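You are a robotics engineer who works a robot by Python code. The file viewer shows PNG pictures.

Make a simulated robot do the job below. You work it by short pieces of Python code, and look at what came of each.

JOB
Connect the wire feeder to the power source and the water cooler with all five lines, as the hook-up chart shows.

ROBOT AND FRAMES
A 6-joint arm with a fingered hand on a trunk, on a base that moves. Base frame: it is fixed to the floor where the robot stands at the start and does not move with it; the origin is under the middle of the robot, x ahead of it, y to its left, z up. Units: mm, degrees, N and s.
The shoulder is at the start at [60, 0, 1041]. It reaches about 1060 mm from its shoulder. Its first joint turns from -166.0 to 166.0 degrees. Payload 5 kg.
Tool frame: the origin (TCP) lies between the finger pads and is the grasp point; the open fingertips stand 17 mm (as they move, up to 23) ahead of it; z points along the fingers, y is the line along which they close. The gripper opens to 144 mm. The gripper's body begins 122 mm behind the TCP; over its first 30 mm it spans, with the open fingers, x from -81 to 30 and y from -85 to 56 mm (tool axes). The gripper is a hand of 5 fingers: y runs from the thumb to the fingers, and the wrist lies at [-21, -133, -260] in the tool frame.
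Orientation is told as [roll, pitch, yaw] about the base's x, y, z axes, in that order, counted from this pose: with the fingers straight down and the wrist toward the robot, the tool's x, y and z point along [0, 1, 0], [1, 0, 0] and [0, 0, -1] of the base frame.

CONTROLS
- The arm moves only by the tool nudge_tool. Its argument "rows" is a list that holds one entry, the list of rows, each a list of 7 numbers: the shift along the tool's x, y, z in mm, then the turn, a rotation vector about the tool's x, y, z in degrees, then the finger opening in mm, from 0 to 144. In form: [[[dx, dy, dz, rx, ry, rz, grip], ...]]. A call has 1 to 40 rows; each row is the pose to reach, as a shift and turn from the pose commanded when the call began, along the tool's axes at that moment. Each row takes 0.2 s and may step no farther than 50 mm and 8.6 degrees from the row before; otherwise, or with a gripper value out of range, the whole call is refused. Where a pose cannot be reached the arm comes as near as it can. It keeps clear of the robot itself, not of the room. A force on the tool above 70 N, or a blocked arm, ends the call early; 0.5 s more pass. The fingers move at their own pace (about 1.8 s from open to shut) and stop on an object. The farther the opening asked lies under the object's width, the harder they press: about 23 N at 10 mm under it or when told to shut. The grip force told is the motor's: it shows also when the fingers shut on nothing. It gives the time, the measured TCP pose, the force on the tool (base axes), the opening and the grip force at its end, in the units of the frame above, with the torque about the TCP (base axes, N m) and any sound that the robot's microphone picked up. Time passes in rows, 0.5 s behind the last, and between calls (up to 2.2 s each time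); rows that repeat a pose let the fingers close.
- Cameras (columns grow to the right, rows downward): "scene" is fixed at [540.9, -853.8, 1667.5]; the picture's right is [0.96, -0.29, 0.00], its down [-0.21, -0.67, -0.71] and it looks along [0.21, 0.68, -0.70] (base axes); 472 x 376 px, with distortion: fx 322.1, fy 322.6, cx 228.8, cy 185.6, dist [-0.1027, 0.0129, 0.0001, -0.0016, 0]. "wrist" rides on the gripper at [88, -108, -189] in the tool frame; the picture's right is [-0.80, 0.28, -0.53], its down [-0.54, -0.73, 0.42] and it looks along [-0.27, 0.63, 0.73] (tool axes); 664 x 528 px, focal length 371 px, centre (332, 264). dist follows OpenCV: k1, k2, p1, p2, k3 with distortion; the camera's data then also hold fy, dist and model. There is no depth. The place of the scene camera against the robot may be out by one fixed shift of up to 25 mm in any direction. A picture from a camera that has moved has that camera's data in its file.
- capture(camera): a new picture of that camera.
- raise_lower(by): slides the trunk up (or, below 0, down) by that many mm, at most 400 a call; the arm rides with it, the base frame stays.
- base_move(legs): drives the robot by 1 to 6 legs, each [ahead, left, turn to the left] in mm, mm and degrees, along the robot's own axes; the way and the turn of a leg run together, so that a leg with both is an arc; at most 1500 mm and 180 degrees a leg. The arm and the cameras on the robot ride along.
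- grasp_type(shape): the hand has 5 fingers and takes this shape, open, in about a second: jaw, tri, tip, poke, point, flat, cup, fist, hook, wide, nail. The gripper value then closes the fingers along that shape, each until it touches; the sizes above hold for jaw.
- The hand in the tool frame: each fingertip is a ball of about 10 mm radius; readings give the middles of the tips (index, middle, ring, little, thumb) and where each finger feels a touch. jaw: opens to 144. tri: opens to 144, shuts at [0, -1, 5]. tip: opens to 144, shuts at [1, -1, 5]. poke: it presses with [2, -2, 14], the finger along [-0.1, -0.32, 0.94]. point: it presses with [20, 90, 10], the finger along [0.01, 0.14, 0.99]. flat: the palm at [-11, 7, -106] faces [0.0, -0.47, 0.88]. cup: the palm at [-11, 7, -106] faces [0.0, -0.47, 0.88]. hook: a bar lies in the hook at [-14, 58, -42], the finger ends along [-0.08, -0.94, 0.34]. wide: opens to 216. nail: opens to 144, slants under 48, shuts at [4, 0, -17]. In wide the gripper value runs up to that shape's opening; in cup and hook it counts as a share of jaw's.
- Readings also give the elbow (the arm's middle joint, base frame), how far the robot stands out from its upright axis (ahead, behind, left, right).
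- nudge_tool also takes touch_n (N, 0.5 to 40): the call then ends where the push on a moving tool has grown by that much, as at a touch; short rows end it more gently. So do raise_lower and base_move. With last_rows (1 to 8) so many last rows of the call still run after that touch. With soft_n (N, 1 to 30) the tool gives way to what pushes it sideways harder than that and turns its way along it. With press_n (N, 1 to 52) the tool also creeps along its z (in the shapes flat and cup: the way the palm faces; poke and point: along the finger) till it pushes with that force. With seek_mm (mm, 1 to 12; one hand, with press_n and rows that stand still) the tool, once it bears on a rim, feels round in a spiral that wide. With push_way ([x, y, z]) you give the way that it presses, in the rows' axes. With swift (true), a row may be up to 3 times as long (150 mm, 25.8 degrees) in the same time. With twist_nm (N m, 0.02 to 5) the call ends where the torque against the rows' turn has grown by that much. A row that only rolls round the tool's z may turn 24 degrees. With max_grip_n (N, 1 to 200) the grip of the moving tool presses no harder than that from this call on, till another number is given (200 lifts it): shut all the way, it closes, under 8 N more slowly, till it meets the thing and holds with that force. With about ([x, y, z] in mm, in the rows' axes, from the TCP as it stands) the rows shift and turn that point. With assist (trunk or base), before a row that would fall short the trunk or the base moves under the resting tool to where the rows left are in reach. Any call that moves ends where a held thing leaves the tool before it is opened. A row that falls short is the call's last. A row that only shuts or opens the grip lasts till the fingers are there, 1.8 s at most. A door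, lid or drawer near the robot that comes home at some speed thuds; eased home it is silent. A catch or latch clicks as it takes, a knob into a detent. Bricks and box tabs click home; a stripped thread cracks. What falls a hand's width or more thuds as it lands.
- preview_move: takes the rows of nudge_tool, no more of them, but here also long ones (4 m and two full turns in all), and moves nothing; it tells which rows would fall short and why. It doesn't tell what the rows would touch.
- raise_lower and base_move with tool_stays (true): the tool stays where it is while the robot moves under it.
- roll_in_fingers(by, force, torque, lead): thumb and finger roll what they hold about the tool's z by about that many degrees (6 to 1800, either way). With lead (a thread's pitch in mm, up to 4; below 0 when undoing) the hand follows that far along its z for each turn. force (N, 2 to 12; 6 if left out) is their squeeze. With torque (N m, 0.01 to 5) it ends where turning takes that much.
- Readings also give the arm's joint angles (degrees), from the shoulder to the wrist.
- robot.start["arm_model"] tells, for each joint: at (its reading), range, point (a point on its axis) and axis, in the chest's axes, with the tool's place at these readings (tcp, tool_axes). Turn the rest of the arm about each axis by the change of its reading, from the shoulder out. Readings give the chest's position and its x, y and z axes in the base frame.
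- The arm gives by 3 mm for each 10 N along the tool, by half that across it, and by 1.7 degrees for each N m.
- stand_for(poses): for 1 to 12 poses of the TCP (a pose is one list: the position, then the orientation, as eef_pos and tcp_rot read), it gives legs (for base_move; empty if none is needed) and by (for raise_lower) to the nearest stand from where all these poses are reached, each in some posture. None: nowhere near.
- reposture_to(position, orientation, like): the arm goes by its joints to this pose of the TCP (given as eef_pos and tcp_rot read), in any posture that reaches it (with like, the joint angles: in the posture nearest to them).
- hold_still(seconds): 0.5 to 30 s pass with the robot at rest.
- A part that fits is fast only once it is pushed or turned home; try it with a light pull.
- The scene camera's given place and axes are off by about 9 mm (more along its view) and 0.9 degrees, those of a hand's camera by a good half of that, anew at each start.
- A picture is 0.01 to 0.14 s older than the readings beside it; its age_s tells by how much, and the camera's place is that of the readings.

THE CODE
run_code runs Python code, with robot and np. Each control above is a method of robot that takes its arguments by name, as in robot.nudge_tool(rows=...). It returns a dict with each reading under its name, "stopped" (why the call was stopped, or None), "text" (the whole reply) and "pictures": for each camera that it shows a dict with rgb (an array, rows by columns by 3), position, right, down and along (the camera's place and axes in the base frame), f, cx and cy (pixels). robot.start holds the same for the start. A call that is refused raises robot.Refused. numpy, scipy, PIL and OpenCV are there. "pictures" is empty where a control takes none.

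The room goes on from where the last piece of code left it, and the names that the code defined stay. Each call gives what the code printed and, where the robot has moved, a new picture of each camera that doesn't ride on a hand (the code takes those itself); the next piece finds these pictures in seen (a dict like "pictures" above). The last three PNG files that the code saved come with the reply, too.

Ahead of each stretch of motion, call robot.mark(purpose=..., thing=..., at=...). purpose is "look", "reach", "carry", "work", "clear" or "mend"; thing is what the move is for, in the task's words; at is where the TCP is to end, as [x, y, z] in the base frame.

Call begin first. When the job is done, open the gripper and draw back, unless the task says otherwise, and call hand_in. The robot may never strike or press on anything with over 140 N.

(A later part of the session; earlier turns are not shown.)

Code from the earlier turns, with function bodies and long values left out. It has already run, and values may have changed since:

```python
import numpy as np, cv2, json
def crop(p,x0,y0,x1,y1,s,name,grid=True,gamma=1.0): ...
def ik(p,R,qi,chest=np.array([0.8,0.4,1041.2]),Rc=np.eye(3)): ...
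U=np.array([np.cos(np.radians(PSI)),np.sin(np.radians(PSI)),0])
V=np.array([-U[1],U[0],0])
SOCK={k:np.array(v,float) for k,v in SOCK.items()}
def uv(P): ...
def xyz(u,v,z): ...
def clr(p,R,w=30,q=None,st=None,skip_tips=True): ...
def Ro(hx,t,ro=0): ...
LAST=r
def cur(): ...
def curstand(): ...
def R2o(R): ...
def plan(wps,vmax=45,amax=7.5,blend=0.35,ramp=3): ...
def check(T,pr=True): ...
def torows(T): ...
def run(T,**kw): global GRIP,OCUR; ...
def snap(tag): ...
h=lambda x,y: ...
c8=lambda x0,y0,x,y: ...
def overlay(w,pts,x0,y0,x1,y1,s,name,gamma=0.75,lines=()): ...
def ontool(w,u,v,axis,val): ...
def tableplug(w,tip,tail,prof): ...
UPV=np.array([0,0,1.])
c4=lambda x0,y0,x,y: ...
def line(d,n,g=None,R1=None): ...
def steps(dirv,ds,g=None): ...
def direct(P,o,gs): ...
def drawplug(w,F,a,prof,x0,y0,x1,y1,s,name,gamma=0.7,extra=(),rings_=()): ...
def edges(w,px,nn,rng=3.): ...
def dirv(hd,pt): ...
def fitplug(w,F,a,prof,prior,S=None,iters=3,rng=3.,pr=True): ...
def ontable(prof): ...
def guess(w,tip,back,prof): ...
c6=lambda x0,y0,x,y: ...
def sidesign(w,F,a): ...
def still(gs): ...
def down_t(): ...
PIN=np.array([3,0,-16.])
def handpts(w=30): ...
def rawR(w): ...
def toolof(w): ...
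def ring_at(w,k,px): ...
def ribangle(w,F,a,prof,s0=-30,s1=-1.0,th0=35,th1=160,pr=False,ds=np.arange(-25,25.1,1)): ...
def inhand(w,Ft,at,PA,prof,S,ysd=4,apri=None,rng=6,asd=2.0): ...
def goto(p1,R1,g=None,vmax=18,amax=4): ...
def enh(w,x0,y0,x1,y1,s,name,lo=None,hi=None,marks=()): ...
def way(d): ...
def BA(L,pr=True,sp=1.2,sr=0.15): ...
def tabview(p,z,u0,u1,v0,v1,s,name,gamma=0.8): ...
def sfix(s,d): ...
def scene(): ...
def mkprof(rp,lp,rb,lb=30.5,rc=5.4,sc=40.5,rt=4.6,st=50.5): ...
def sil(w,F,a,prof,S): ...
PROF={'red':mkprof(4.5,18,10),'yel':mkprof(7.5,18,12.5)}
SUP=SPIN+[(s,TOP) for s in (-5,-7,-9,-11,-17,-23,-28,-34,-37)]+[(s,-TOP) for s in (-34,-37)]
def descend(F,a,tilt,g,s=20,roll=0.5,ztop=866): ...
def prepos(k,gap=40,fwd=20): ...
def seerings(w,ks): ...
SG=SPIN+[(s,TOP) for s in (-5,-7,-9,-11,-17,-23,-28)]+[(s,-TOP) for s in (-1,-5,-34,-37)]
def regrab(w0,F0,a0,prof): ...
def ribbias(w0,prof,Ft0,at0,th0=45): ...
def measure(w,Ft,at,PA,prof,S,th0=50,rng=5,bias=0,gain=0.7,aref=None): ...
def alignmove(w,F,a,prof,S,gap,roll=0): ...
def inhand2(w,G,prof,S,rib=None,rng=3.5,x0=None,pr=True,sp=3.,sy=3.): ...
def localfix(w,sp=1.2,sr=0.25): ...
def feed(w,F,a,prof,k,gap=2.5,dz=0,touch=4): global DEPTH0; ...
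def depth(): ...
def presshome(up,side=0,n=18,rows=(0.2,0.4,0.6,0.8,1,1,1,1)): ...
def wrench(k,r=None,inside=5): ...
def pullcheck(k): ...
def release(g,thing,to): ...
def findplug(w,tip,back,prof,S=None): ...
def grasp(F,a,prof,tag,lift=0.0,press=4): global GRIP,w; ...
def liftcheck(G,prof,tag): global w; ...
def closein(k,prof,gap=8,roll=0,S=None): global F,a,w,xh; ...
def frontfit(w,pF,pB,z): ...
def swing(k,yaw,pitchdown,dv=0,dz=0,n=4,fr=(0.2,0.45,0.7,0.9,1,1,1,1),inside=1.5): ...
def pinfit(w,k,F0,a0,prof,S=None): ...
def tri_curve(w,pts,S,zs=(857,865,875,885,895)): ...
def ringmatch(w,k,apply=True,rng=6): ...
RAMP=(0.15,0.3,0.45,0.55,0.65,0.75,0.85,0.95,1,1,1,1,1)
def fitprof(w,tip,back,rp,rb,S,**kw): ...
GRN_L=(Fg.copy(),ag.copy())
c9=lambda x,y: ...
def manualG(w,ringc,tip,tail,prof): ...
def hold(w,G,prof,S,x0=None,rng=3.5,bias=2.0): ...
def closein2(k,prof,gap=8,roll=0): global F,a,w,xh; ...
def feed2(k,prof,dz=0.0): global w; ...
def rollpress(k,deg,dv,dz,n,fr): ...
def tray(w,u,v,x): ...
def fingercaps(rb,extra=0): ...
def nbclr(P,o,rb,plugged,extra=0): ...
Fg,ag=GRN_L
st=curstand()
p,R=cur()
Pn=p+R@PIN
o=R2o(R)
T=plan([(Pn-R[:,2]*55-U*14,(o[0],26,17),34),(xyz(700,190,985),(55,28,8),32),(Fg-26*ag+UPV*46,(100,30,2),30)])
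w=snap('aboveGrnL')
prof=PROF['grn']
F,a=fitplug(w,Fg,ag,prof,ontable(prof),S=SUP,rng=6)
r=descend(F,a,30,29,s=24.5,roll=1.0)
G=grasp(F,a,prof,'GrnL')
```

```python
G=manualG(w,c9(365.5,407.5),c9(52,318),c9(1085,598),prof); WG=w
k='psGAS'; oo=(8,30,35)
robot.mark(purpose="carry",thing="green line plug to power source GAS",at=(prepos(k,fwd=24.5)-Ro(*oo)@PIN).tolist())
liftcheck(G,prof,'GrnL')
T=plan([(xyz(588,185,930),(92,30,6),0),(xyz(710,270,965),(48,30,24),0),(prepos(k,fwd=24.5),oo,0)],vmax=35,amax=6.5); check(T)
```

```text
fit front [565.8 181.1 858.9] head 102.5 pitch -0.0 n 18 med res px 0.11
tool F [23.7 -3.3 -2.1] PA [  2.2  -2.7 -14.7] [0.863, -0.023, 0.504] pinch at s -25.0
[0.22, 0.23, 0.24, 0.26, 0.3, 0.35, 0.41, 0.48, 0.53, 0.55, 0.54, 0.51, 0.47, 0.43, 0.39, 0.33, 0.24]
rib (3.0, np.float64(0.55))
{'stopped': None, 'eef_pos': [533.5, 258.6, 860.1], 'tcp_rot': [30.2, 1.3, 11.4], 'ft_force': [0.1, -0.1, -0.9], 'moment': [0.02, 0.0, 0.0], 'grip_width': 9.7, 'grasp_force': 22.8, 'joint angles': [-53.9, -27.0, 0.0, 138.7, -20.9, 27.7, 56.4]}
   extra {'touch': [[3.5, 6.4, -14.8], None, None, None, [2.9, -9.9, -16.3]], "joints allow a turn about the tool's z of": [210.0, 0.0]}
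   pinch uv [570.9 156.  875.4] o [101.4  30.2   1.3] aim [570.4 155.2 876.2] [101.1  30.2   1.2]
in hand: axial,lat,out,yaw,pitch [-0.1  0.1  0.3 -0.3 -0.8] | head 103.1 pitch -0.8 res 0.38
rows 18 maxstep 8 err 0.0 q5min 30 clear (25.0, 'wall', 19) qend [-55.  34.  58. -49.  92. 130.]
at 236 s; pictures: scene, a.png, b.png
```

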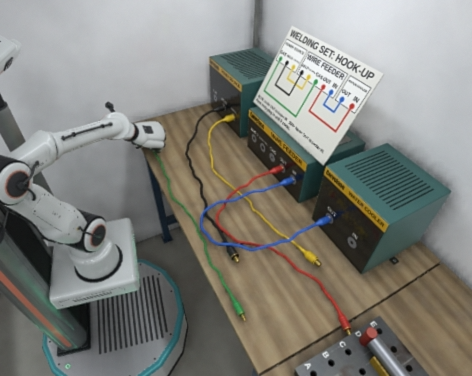

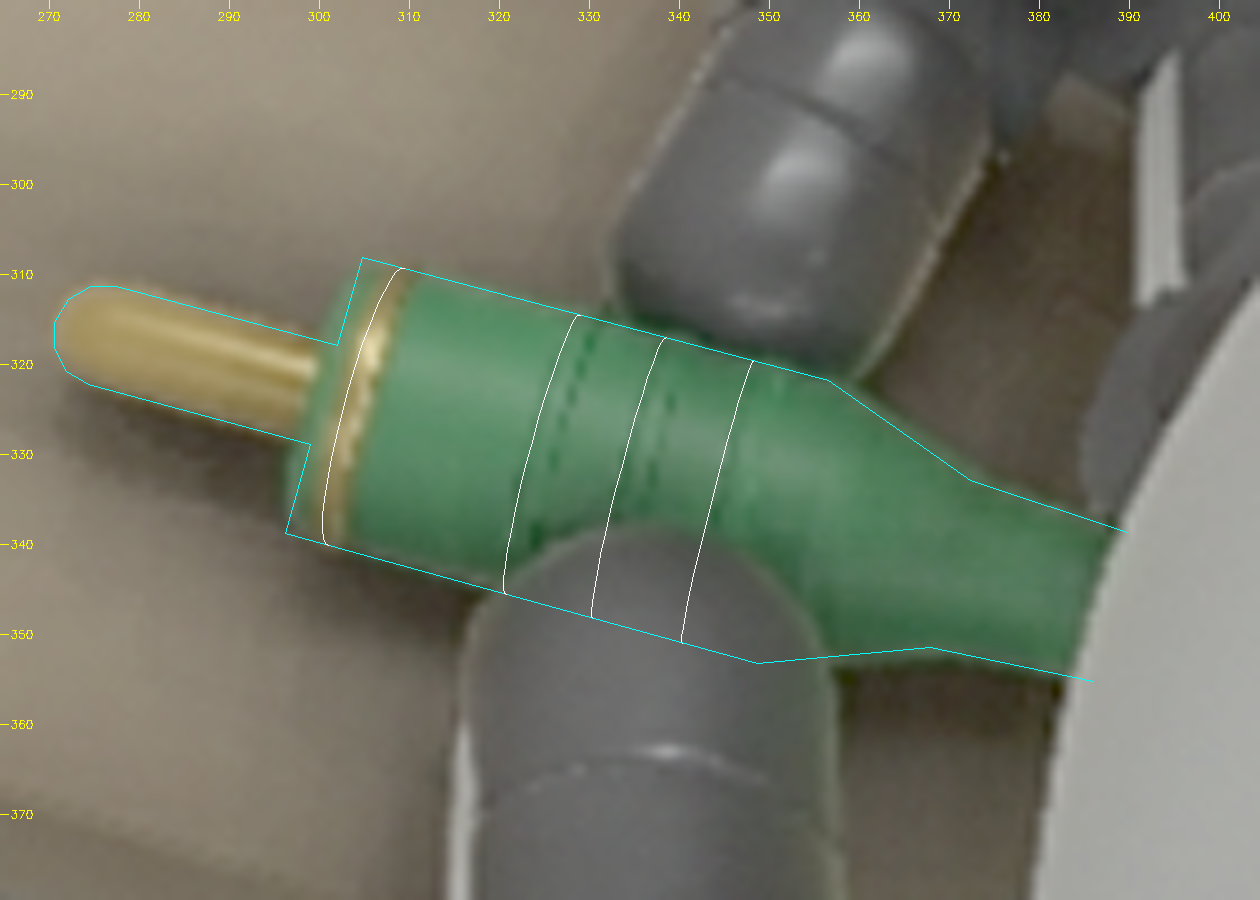

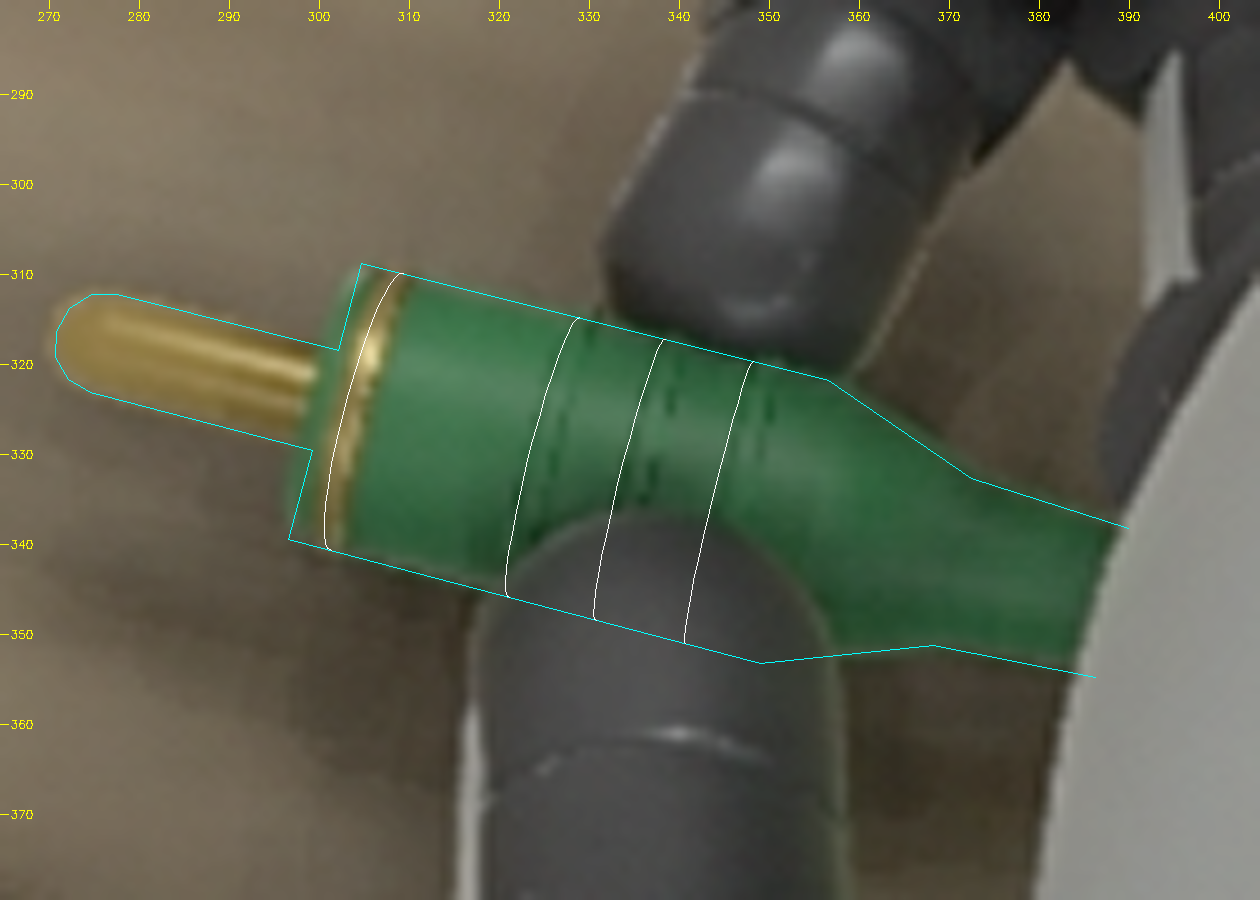

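```python
r=run(T); w=snap('pre'+k); seerings(w,['psGAS'])
if w['rings']: localfix(w)
F,a,xh=hold(w,G,prof,SG); print('tip rel',uv(F+18*a-SOCK[k]))
drawplug(w,F,a,prof,180,110,420,400,4,'a.png',rings_=[SOCK[k]])
```

```text
{'stopped': None, 'eef_pos': [788.8, 427.2, 907.8], 'tcp_rot': [30.1, 34.9, -81.8], 'ft_force': [-0.5, -0.3, 0.5], 'moment': [0.0, -0.02, 0.01], 'grip_width': 9.0, 'grasp_force': 23.3, 'joint angles': [-55.2, 33.1, 0.0, 58.8, -48.7, 91.1, 130.8]}
   extra {'touch': [[2.5, 6.2, -14.4], None, None, None, [3.0, -10.0, -16.4]], "joints allow a turn about the tool's z of": [80.0, -120.0]}
   pinch uv [845.6 274.3 920.4] o [ 8.2 30.1 34.9] aim [847.6 274.7 922.3] [ 8. 30. 35.]
  psGAS [205.4 298.4] [930.1 277.8 920.9] R 17.44 rms 0.05 n 72
picture pose fix [0.76, -1.68, -1.05, -0.24, -0.2, -0.06] cost 3.8
rib 3.0 0.44
in hand: axial,lat,out,yaw,pitch [-0.2  0.1  0.5 -2.1 -1.4] | head 11.7 pitch 0.8 res 0.40
tip rel [-40.5   2.3  -1.4]
at 240 s; pictures: scene, a.png
```

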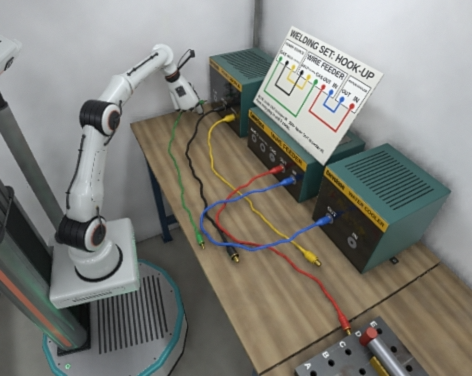

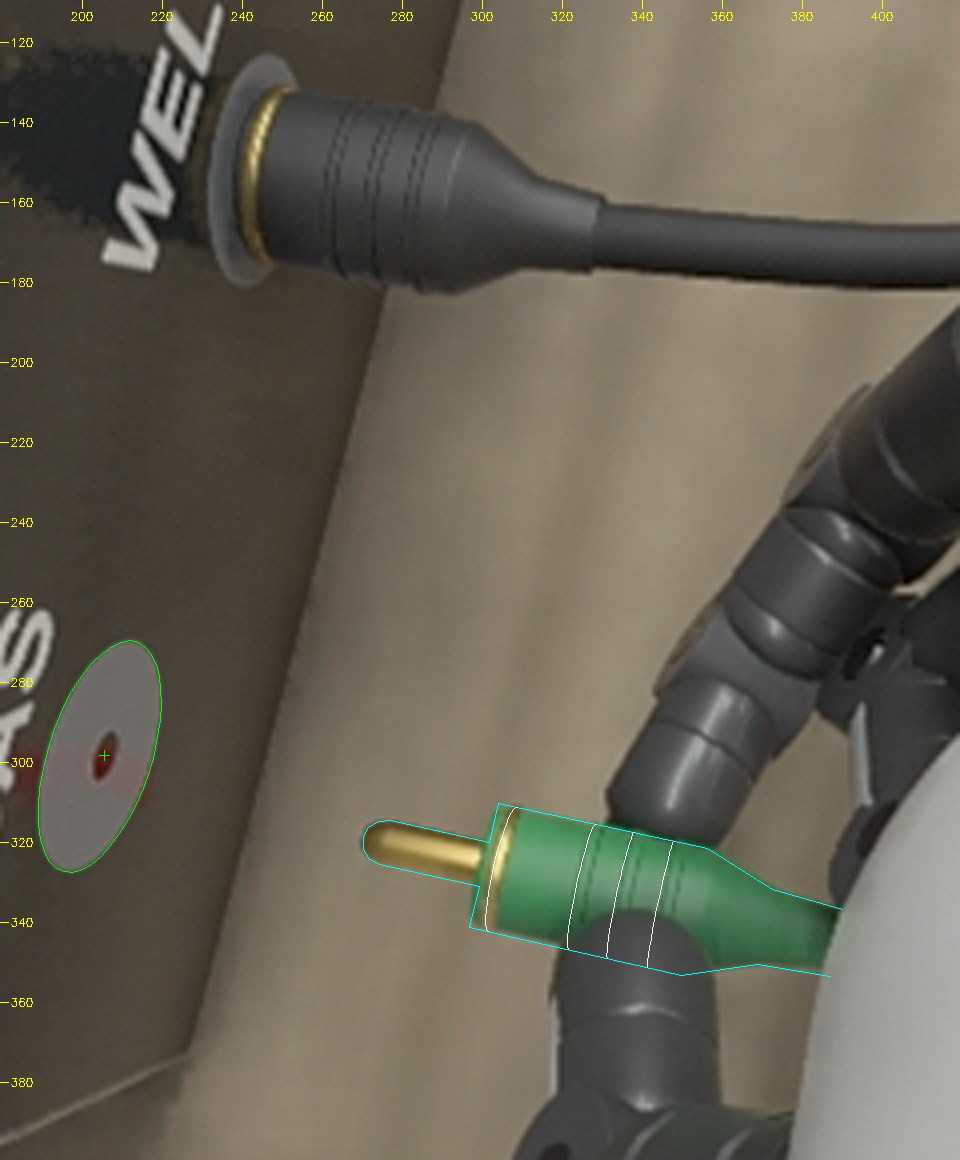

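```python
closein2(k,prof); p,R=cur(); o=R2o(R); print(nbclr(SOCK[k]-U*23,o,8.9,{'psWELD':'blk'}))
crop(w,230,110,460,400,4,'a.png',gamma=0.6)
```

```text
tip now rel socket (u,v,z) [-40.5   2.3  -1.4] turn 1.9
rows 3 maxstep 6 err 0.0 q5min 93 clear (22.0, 'wall', 19) qend [-53.  40.  47. -50.  97. 126.]
final clearance (15.0, 'PS', 1)
{'stopped': None, 'eef_pos': [820.6, 431.8, 910.5], 'tcp_rot': [29.3, 35.0, -84.0], 'ft_force': [1.1, -0.4, -0.3], 'moment': [0.0, -0.05, 0.03], 'grip_width': 9.0, 'grasp_force': 23.2, 'joint angles': [-53.2, 39.9, 0.0, 47.2, -50.5, 97.5, 126.0]}
   extra {'touch': [[2.9, 6.7, -15.4], None, None, None, [1.8, -10.2, -16.5]], "joints allow a turn about the tool's z of": [30.0, -120.0]}
   pinch uv [877.6 273.4 923.1] o [ 6.  29.3 35. ] aim [877.9 273.3 922.3] [ 5.9 29.1 34.8]
ring match score 0.070 shift u 1.50 v -2.25
rib 3.0 0.46
in hand: axial,lat,out,yaw,pitch [ 0.1  0.1  0.4 -2.3 -1.2] | head 10.3 pitch 0.2 res 0.54
tip rel socket [-7.9  0.6  0.5]
{'psWELD': (4.0, 'index2.2')}
at 242 s; pictures: scene, b.png, a.png
```

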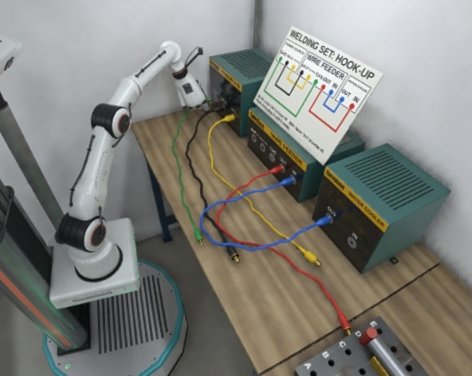

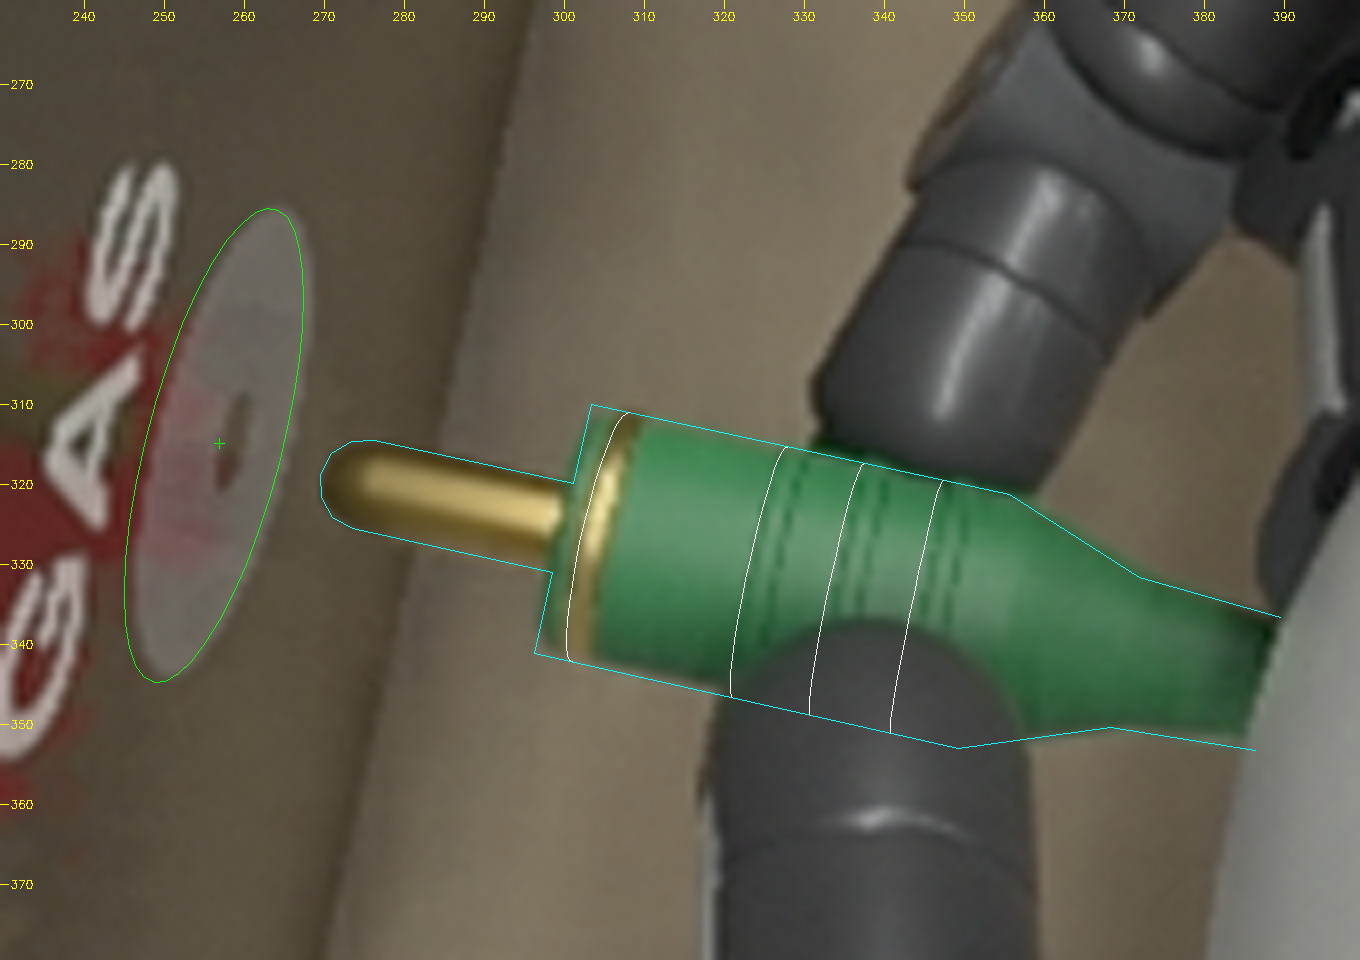

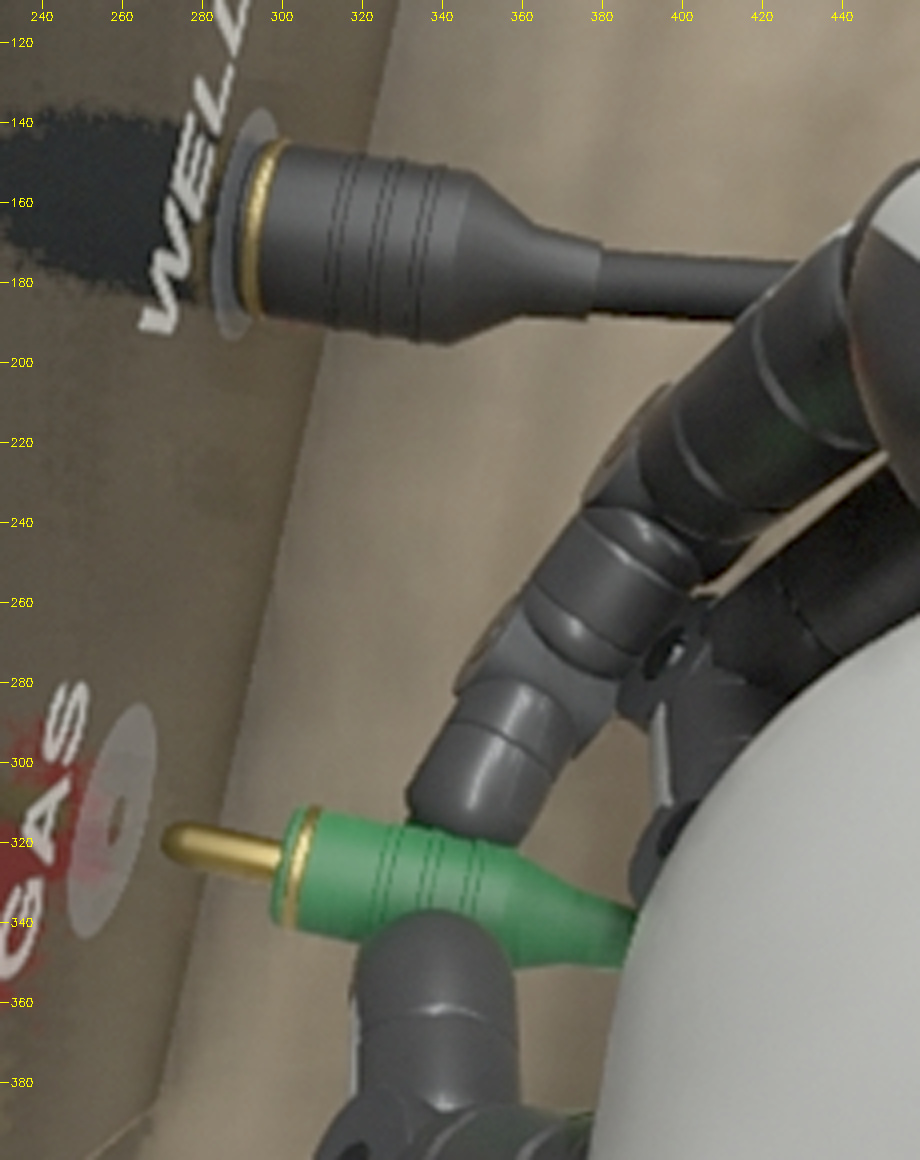

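```python
robot.mark(purpose="work",thing="green line plug into power source GAS",at=(cur()[0]+U*26).tolist())
r=feed2(k,prof)
```

```text
reading - picture [-1.4  1.5  0.4]
tip now rel socket (u,v,z) [-7.9  0.6  0.7] turn 0.3
{'stopped': "stopped in row 9: the force on the tool changed by as much as was asked; the commanded pose now lies on the row's line, as far along as the tool got", 'eef_pos': [837.0, 434.1, 912.2], 'tcp_rot': [28.9, 35.0, -84.7], 'ft_force': [1.4, 0.1, 0.7], 'moment': [0.04, -0.04, 0.11], 'grip_width': 8.9, 'grasp_force': 22.7, 'joint angles': [-52.3, 43.6, 0.0, 41.0, -51.3, 100.6, 123.1]}
   extra {'touch': [[2.8, 6.9, -15.0], None, None, None, [2.5, -10.5, -15.5]], "joints allow a turn about the tool's z of": [20.0, -120.0], 'stopped in row 9': "the force on the tool changed by as much as was asked; the commanded pose now lies on the row's line, as far along as the tool got"}
   pinch uv [894.1 272.8 924.9] o [ 5.3 28.9 35. ] aim [904.  273.  922.6] [ 5.6 29.  35. ]
depth 8.7
F uvz [ 1.4 -0.1  0.7] M about hole uvz (N mm) [ 35. -36. 106.]
at 244 s; pictures: scene, a.png
```

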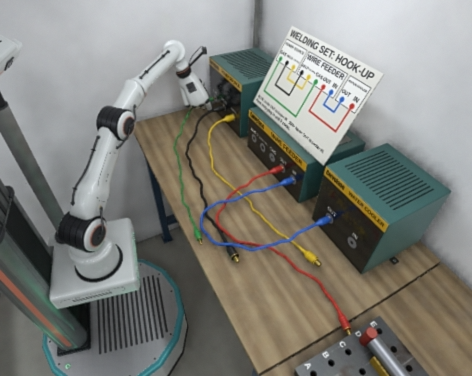

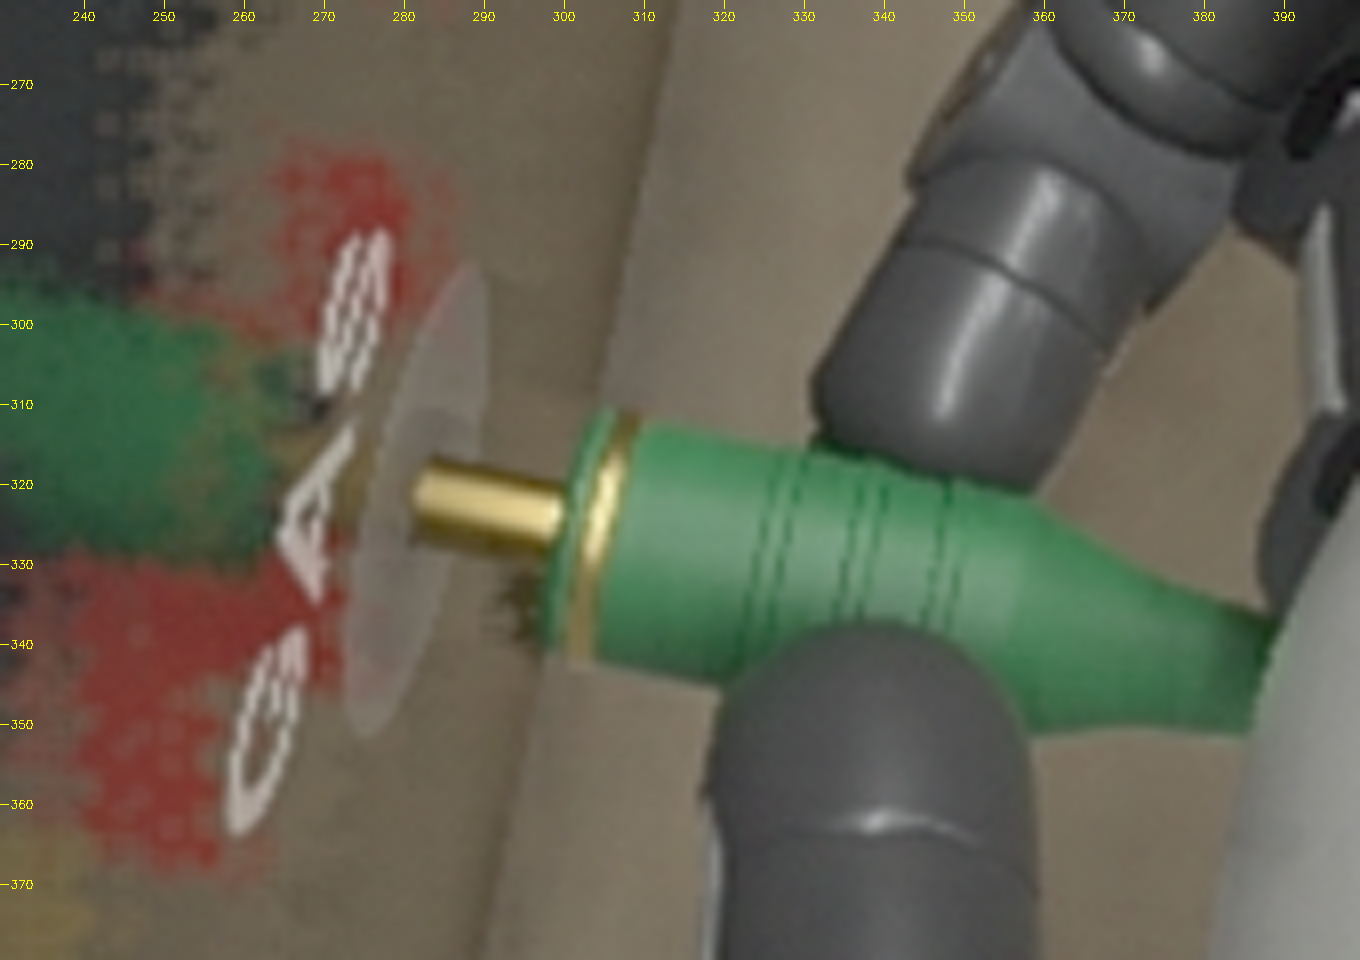

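```python
r=presshome(3.2,0,n=20,rows=RAMP[:11]); wrench(k); w=snap('home'+k); crop(w,230,260,400,380,8,'a.png',gamma=0.6); crop(w,270,110,460,400,4,'b.png',gamma=0.6)
```

```text
{'stopped': None, 'eef_pos': [848.7, 437.5, 914.1], 'tcp_rot': [28.4, 35.1, -85.3], 'ft_force': [-16.8, -8.8, -1.1], 'moment': [0.09, -0.12, -0.19], 'grip_width': 10.0, 'grasp_force': 23.2, 'joint angles': [-51.5, 48.9, 0.0, 31.6, -53.2, 106.0, 118.8]}
   extra {'mean force': [-15.44, -7.63, -2.46], 'touch': [[2.8, 7.9, -15.4], None, None, None, [1.1, -9.6, -17.1]], "joints allow a turn about the tool's z of": [0.0, -110.0], 'heard': 'snap'}
moved [12.1  1.3  1.9] force uvz [-18.1  -5.7  -1.1] depth 20.8 heard snap
F uvz [-18.1  -5.7  -1.1] M about hole uvz (N mm) [ 12. -10.  83.]
at 247 s; pictures: scene, a.png, b.png
```

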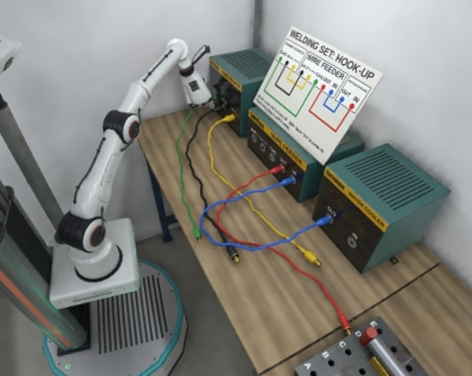

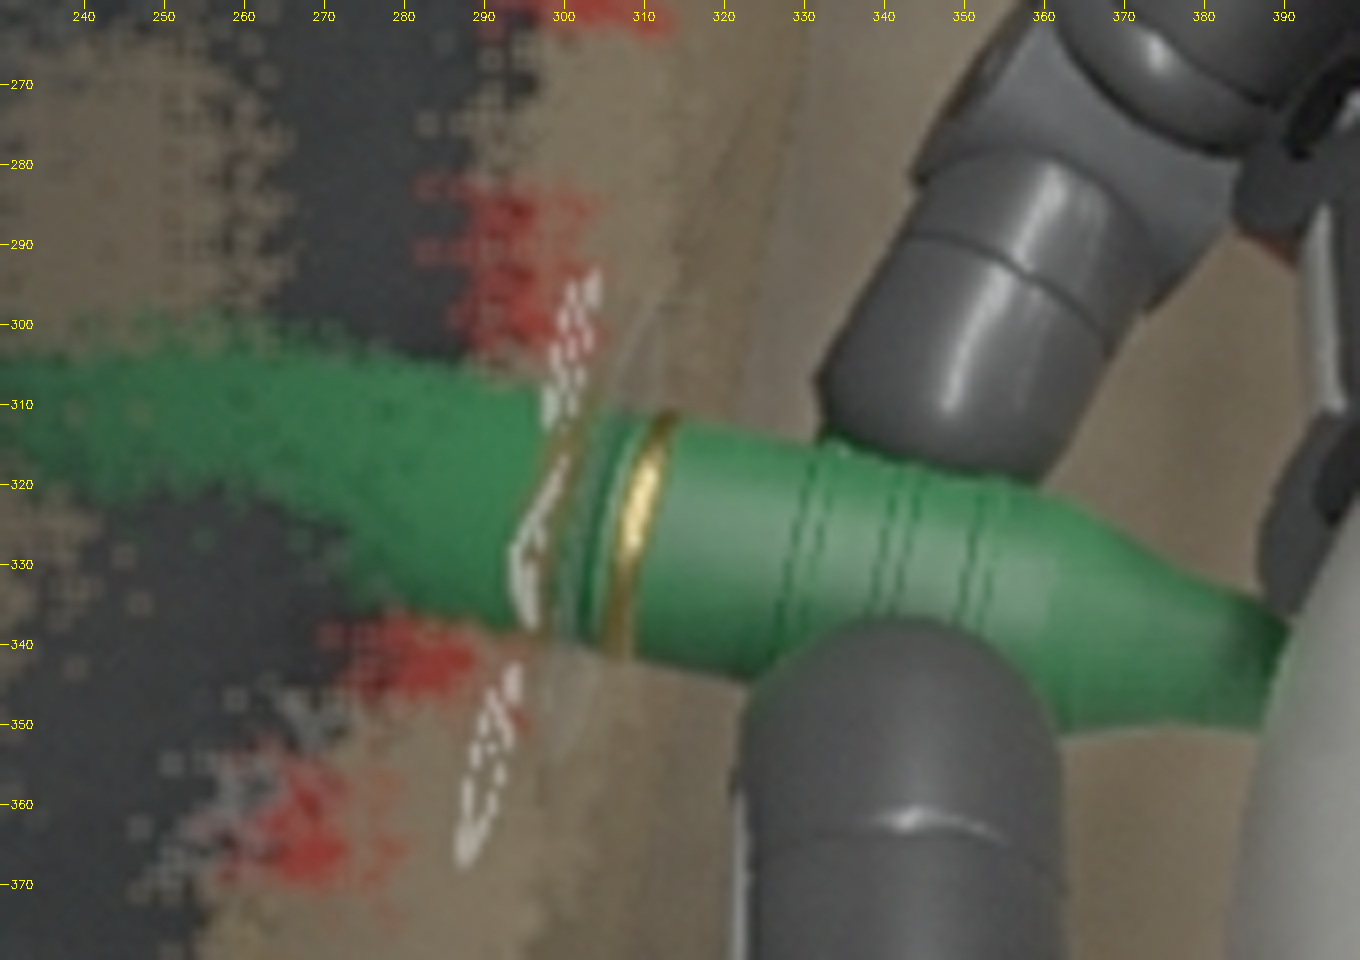

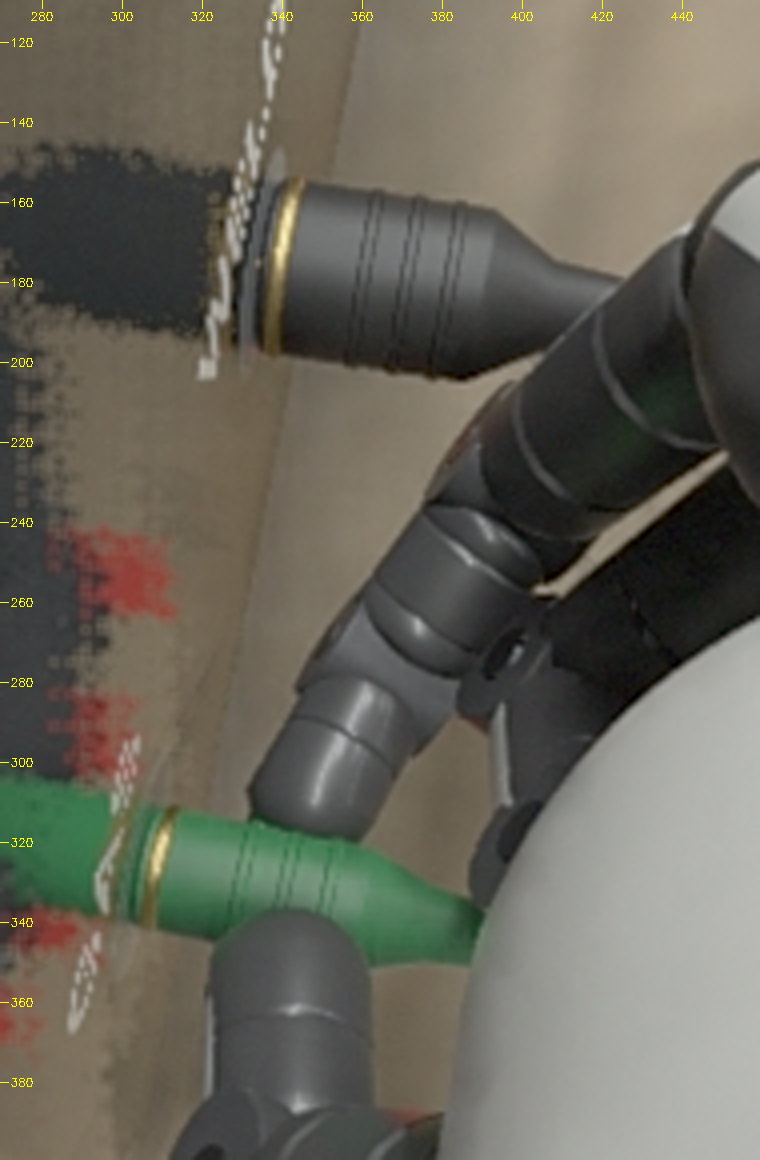

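```python
def pull2(k):
    f=uv(np.array(LAST['ft_force'])); P=cur()[0].copy(); back=-f[0]/2.2+1.2; lat=V*f[1]/9+UPV*f[2]/6
    p,R=cur(); o=R2o(R); T=[(p+(-U*back+lat)*s,R,0,o) for s in (0.4,0.8,1,1,1)]
    r=run(T); print('pull: moved',uv(cur()[0]-P),'mean force uvz',uv(np.array(r['mean force'])),'heard',r.get('heard')); return r
r=pull2(k); w=snap('pull'+k); crop(w,230,260,400,380,8,'a.png',gamma=0.6)
S=scene(); tabview(S,857,500,960,-850,400,1.2,'b.png')
```

```text
{'stopped': None, 'eef_pos': [847.4, 437.3, 914.1], 'tcp_rot': [28.6, 34.8, -84.7], 'ft_force': [3.8, 2.1, 1.0], 'moment': [-0.01, 0.07, 0.06], 'grip_width': 8.7, 'grasp_force': 23.0, 'joint angles': [-51.6, 46.9, 0.0, 35.0, -52.6, 104.1, 119.8]}
   extra {'mean force': [3.6, 2.77, -0.33], 'touch': [[2.8, 7.1, -14.0], None, None, None, [2.5, -9.8, -15.9]], "joints allow a turn about the tool's z of": [10.0, -120.0]}
   pinch uv [905.  274.2 926.8] o [ 5.3 28.6 34.8] aim [896.9 273.5 926.6] [ 4.7 28.4 35.1]
pull: moved [-1.3  0.   0. ] mean force uvz [ 4.   2.1 -0.3] heard None
at 248 s; pictures: scene, a.png, b.png
```

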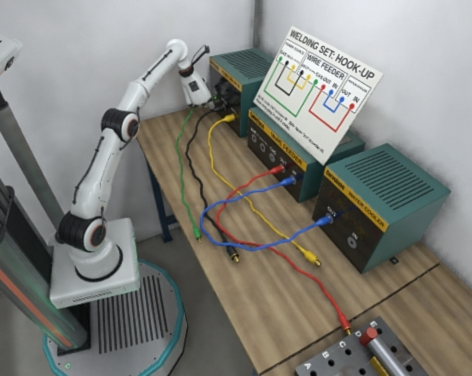

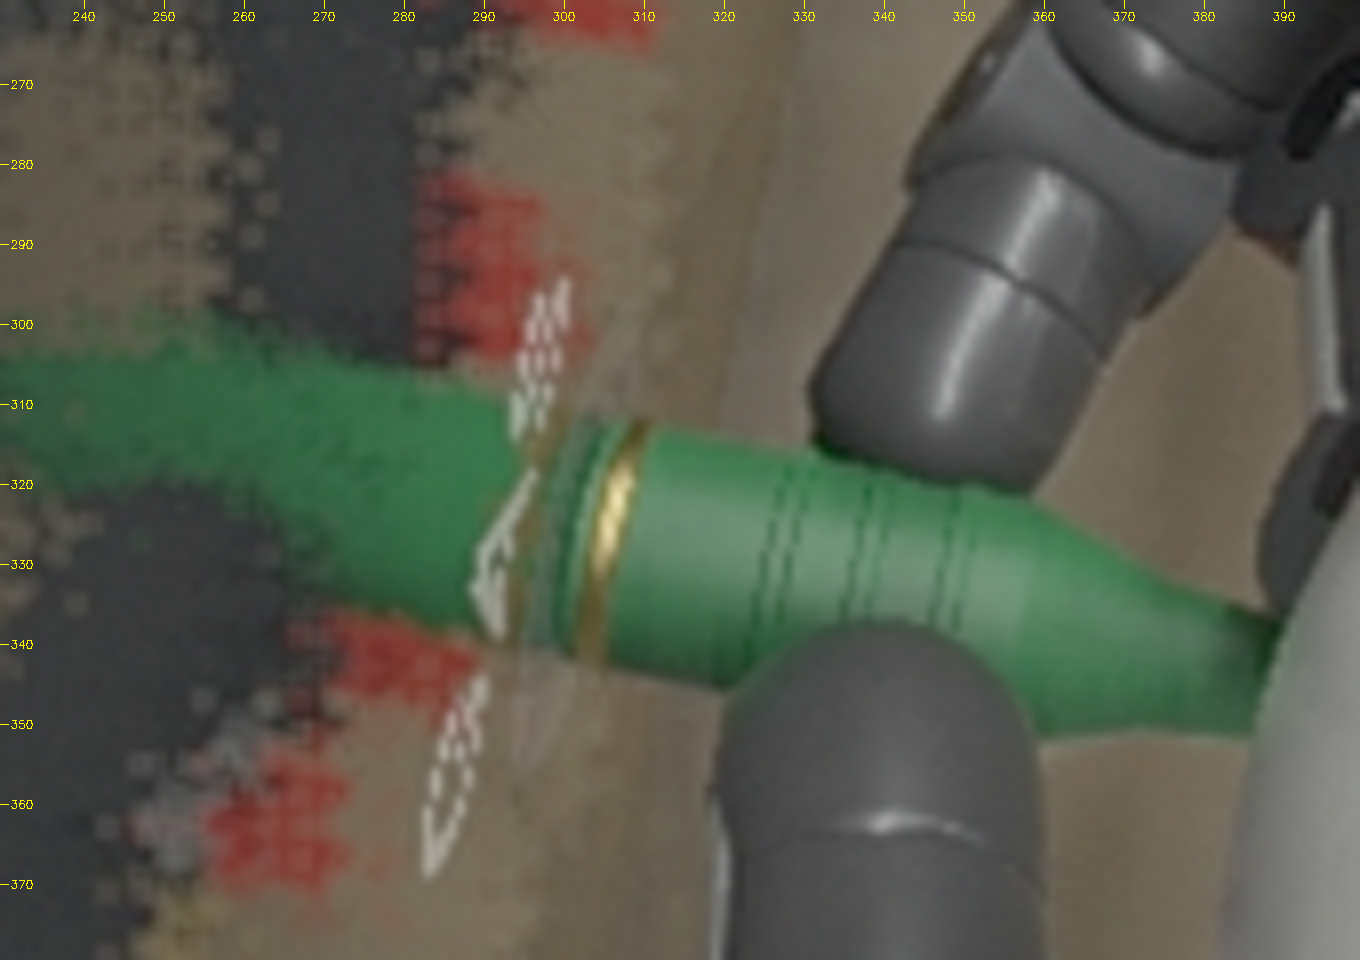

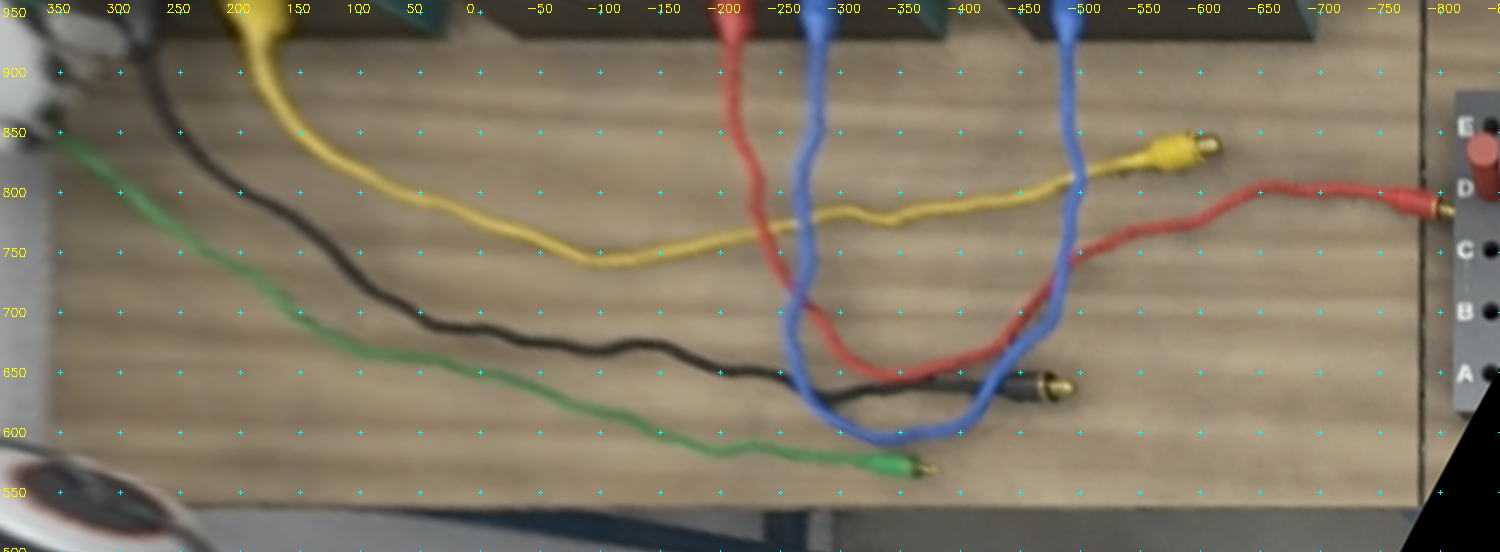

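```python
p,R=cur(); robot.mark(purpose="clear",thing="green plug at power source GAS",at=(p-R[:,2]*45).tolist())
r=run(steps(V,[0],g=25))
p,R=cur(); Pn=p+R@PIN; o=R2o(R)
T=plan([(Pn-R[:,2]*40-U*14+UPV*18+V*6,(o[0],29,35),25),(xyz(790,90,1010),(45,20,14),24),(xyz(752,-168,903),(105,8,0),22)]); check(T)
print(min((nbclr(t[0]+t[1]@PIN,t[3],8.9,{'psWELD':'blk'},extra=4).get('psWELD',(99,))[0],i) for i,t in enumerate(T)))
robot.mark(purpose="reach",thing="yellow line (cord)",at=T[-1][0].tolist())
r=run(T); w=snap('aboveYelCord'); crop(w,0,0,664,528,2,'a.png',gamma=0.7); tabview(w,853.5,690,830,-280,-60,5,'b.png')
```

```text
{'stopped': None, 'eef_pos': [845.8, 436.3, 914.1], 'tcp_rot': [28.4, 34.7, -85.0], 'ft_force': [0.3, 4.6, 1.9], 'moment': [-0.1, 0.06, -0.05], 'grip_width': 25.5, 'grasp_force': 0.0, 'joint angles': [-51.7, 47.2, 0.0, 34.4, -52.9, 104.6, 119.6]}
   extra {'mean force': [0.63, 3.31, 0.82], 'touch': [[9.6, 71.1, -66.3], None, None, None, None], "joints allow a turn about the tool's z of": [10.0, -120.0]}
   pinch uv [903.3 273.5 926.8] o [ 5.  28.4 34.7] aim [905.  274.2 926.8] [ 5.3 28.6 34.8]
rows 19 maxstep 18 err 0.0 q5min 48 clear (23.0, 'wall', 19) qend [ -1. -11. 116.  10.  48. -37.]
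(4.3, 0)
{'stopped': None, 'eef_pos': [770.7, -37.0, 887.0], 'tcp_rot': [8.1, -0.4, 15.3], 'ft_force': [-0.2, -0.6, 0.0], 'moment': [-0.01, -0.02, -0.03], 'grip_width': 22.8, 'grasp_force': 0.1, 'joint angles': [-0.6, -10.8, 0.0, 116.8, 11.4, 47.8, -38.2]}
   extra {"joints allow a turn about the tool's z of": [150.0, -100.0]}
   pinch uv [ 752.2 -170.3  903.3] o [105.3   8.1  -0.4] aim [ 752. -168.  903.] [105.   8.   0.]
at 254 s; pictures: scene, a.png, b.png
```

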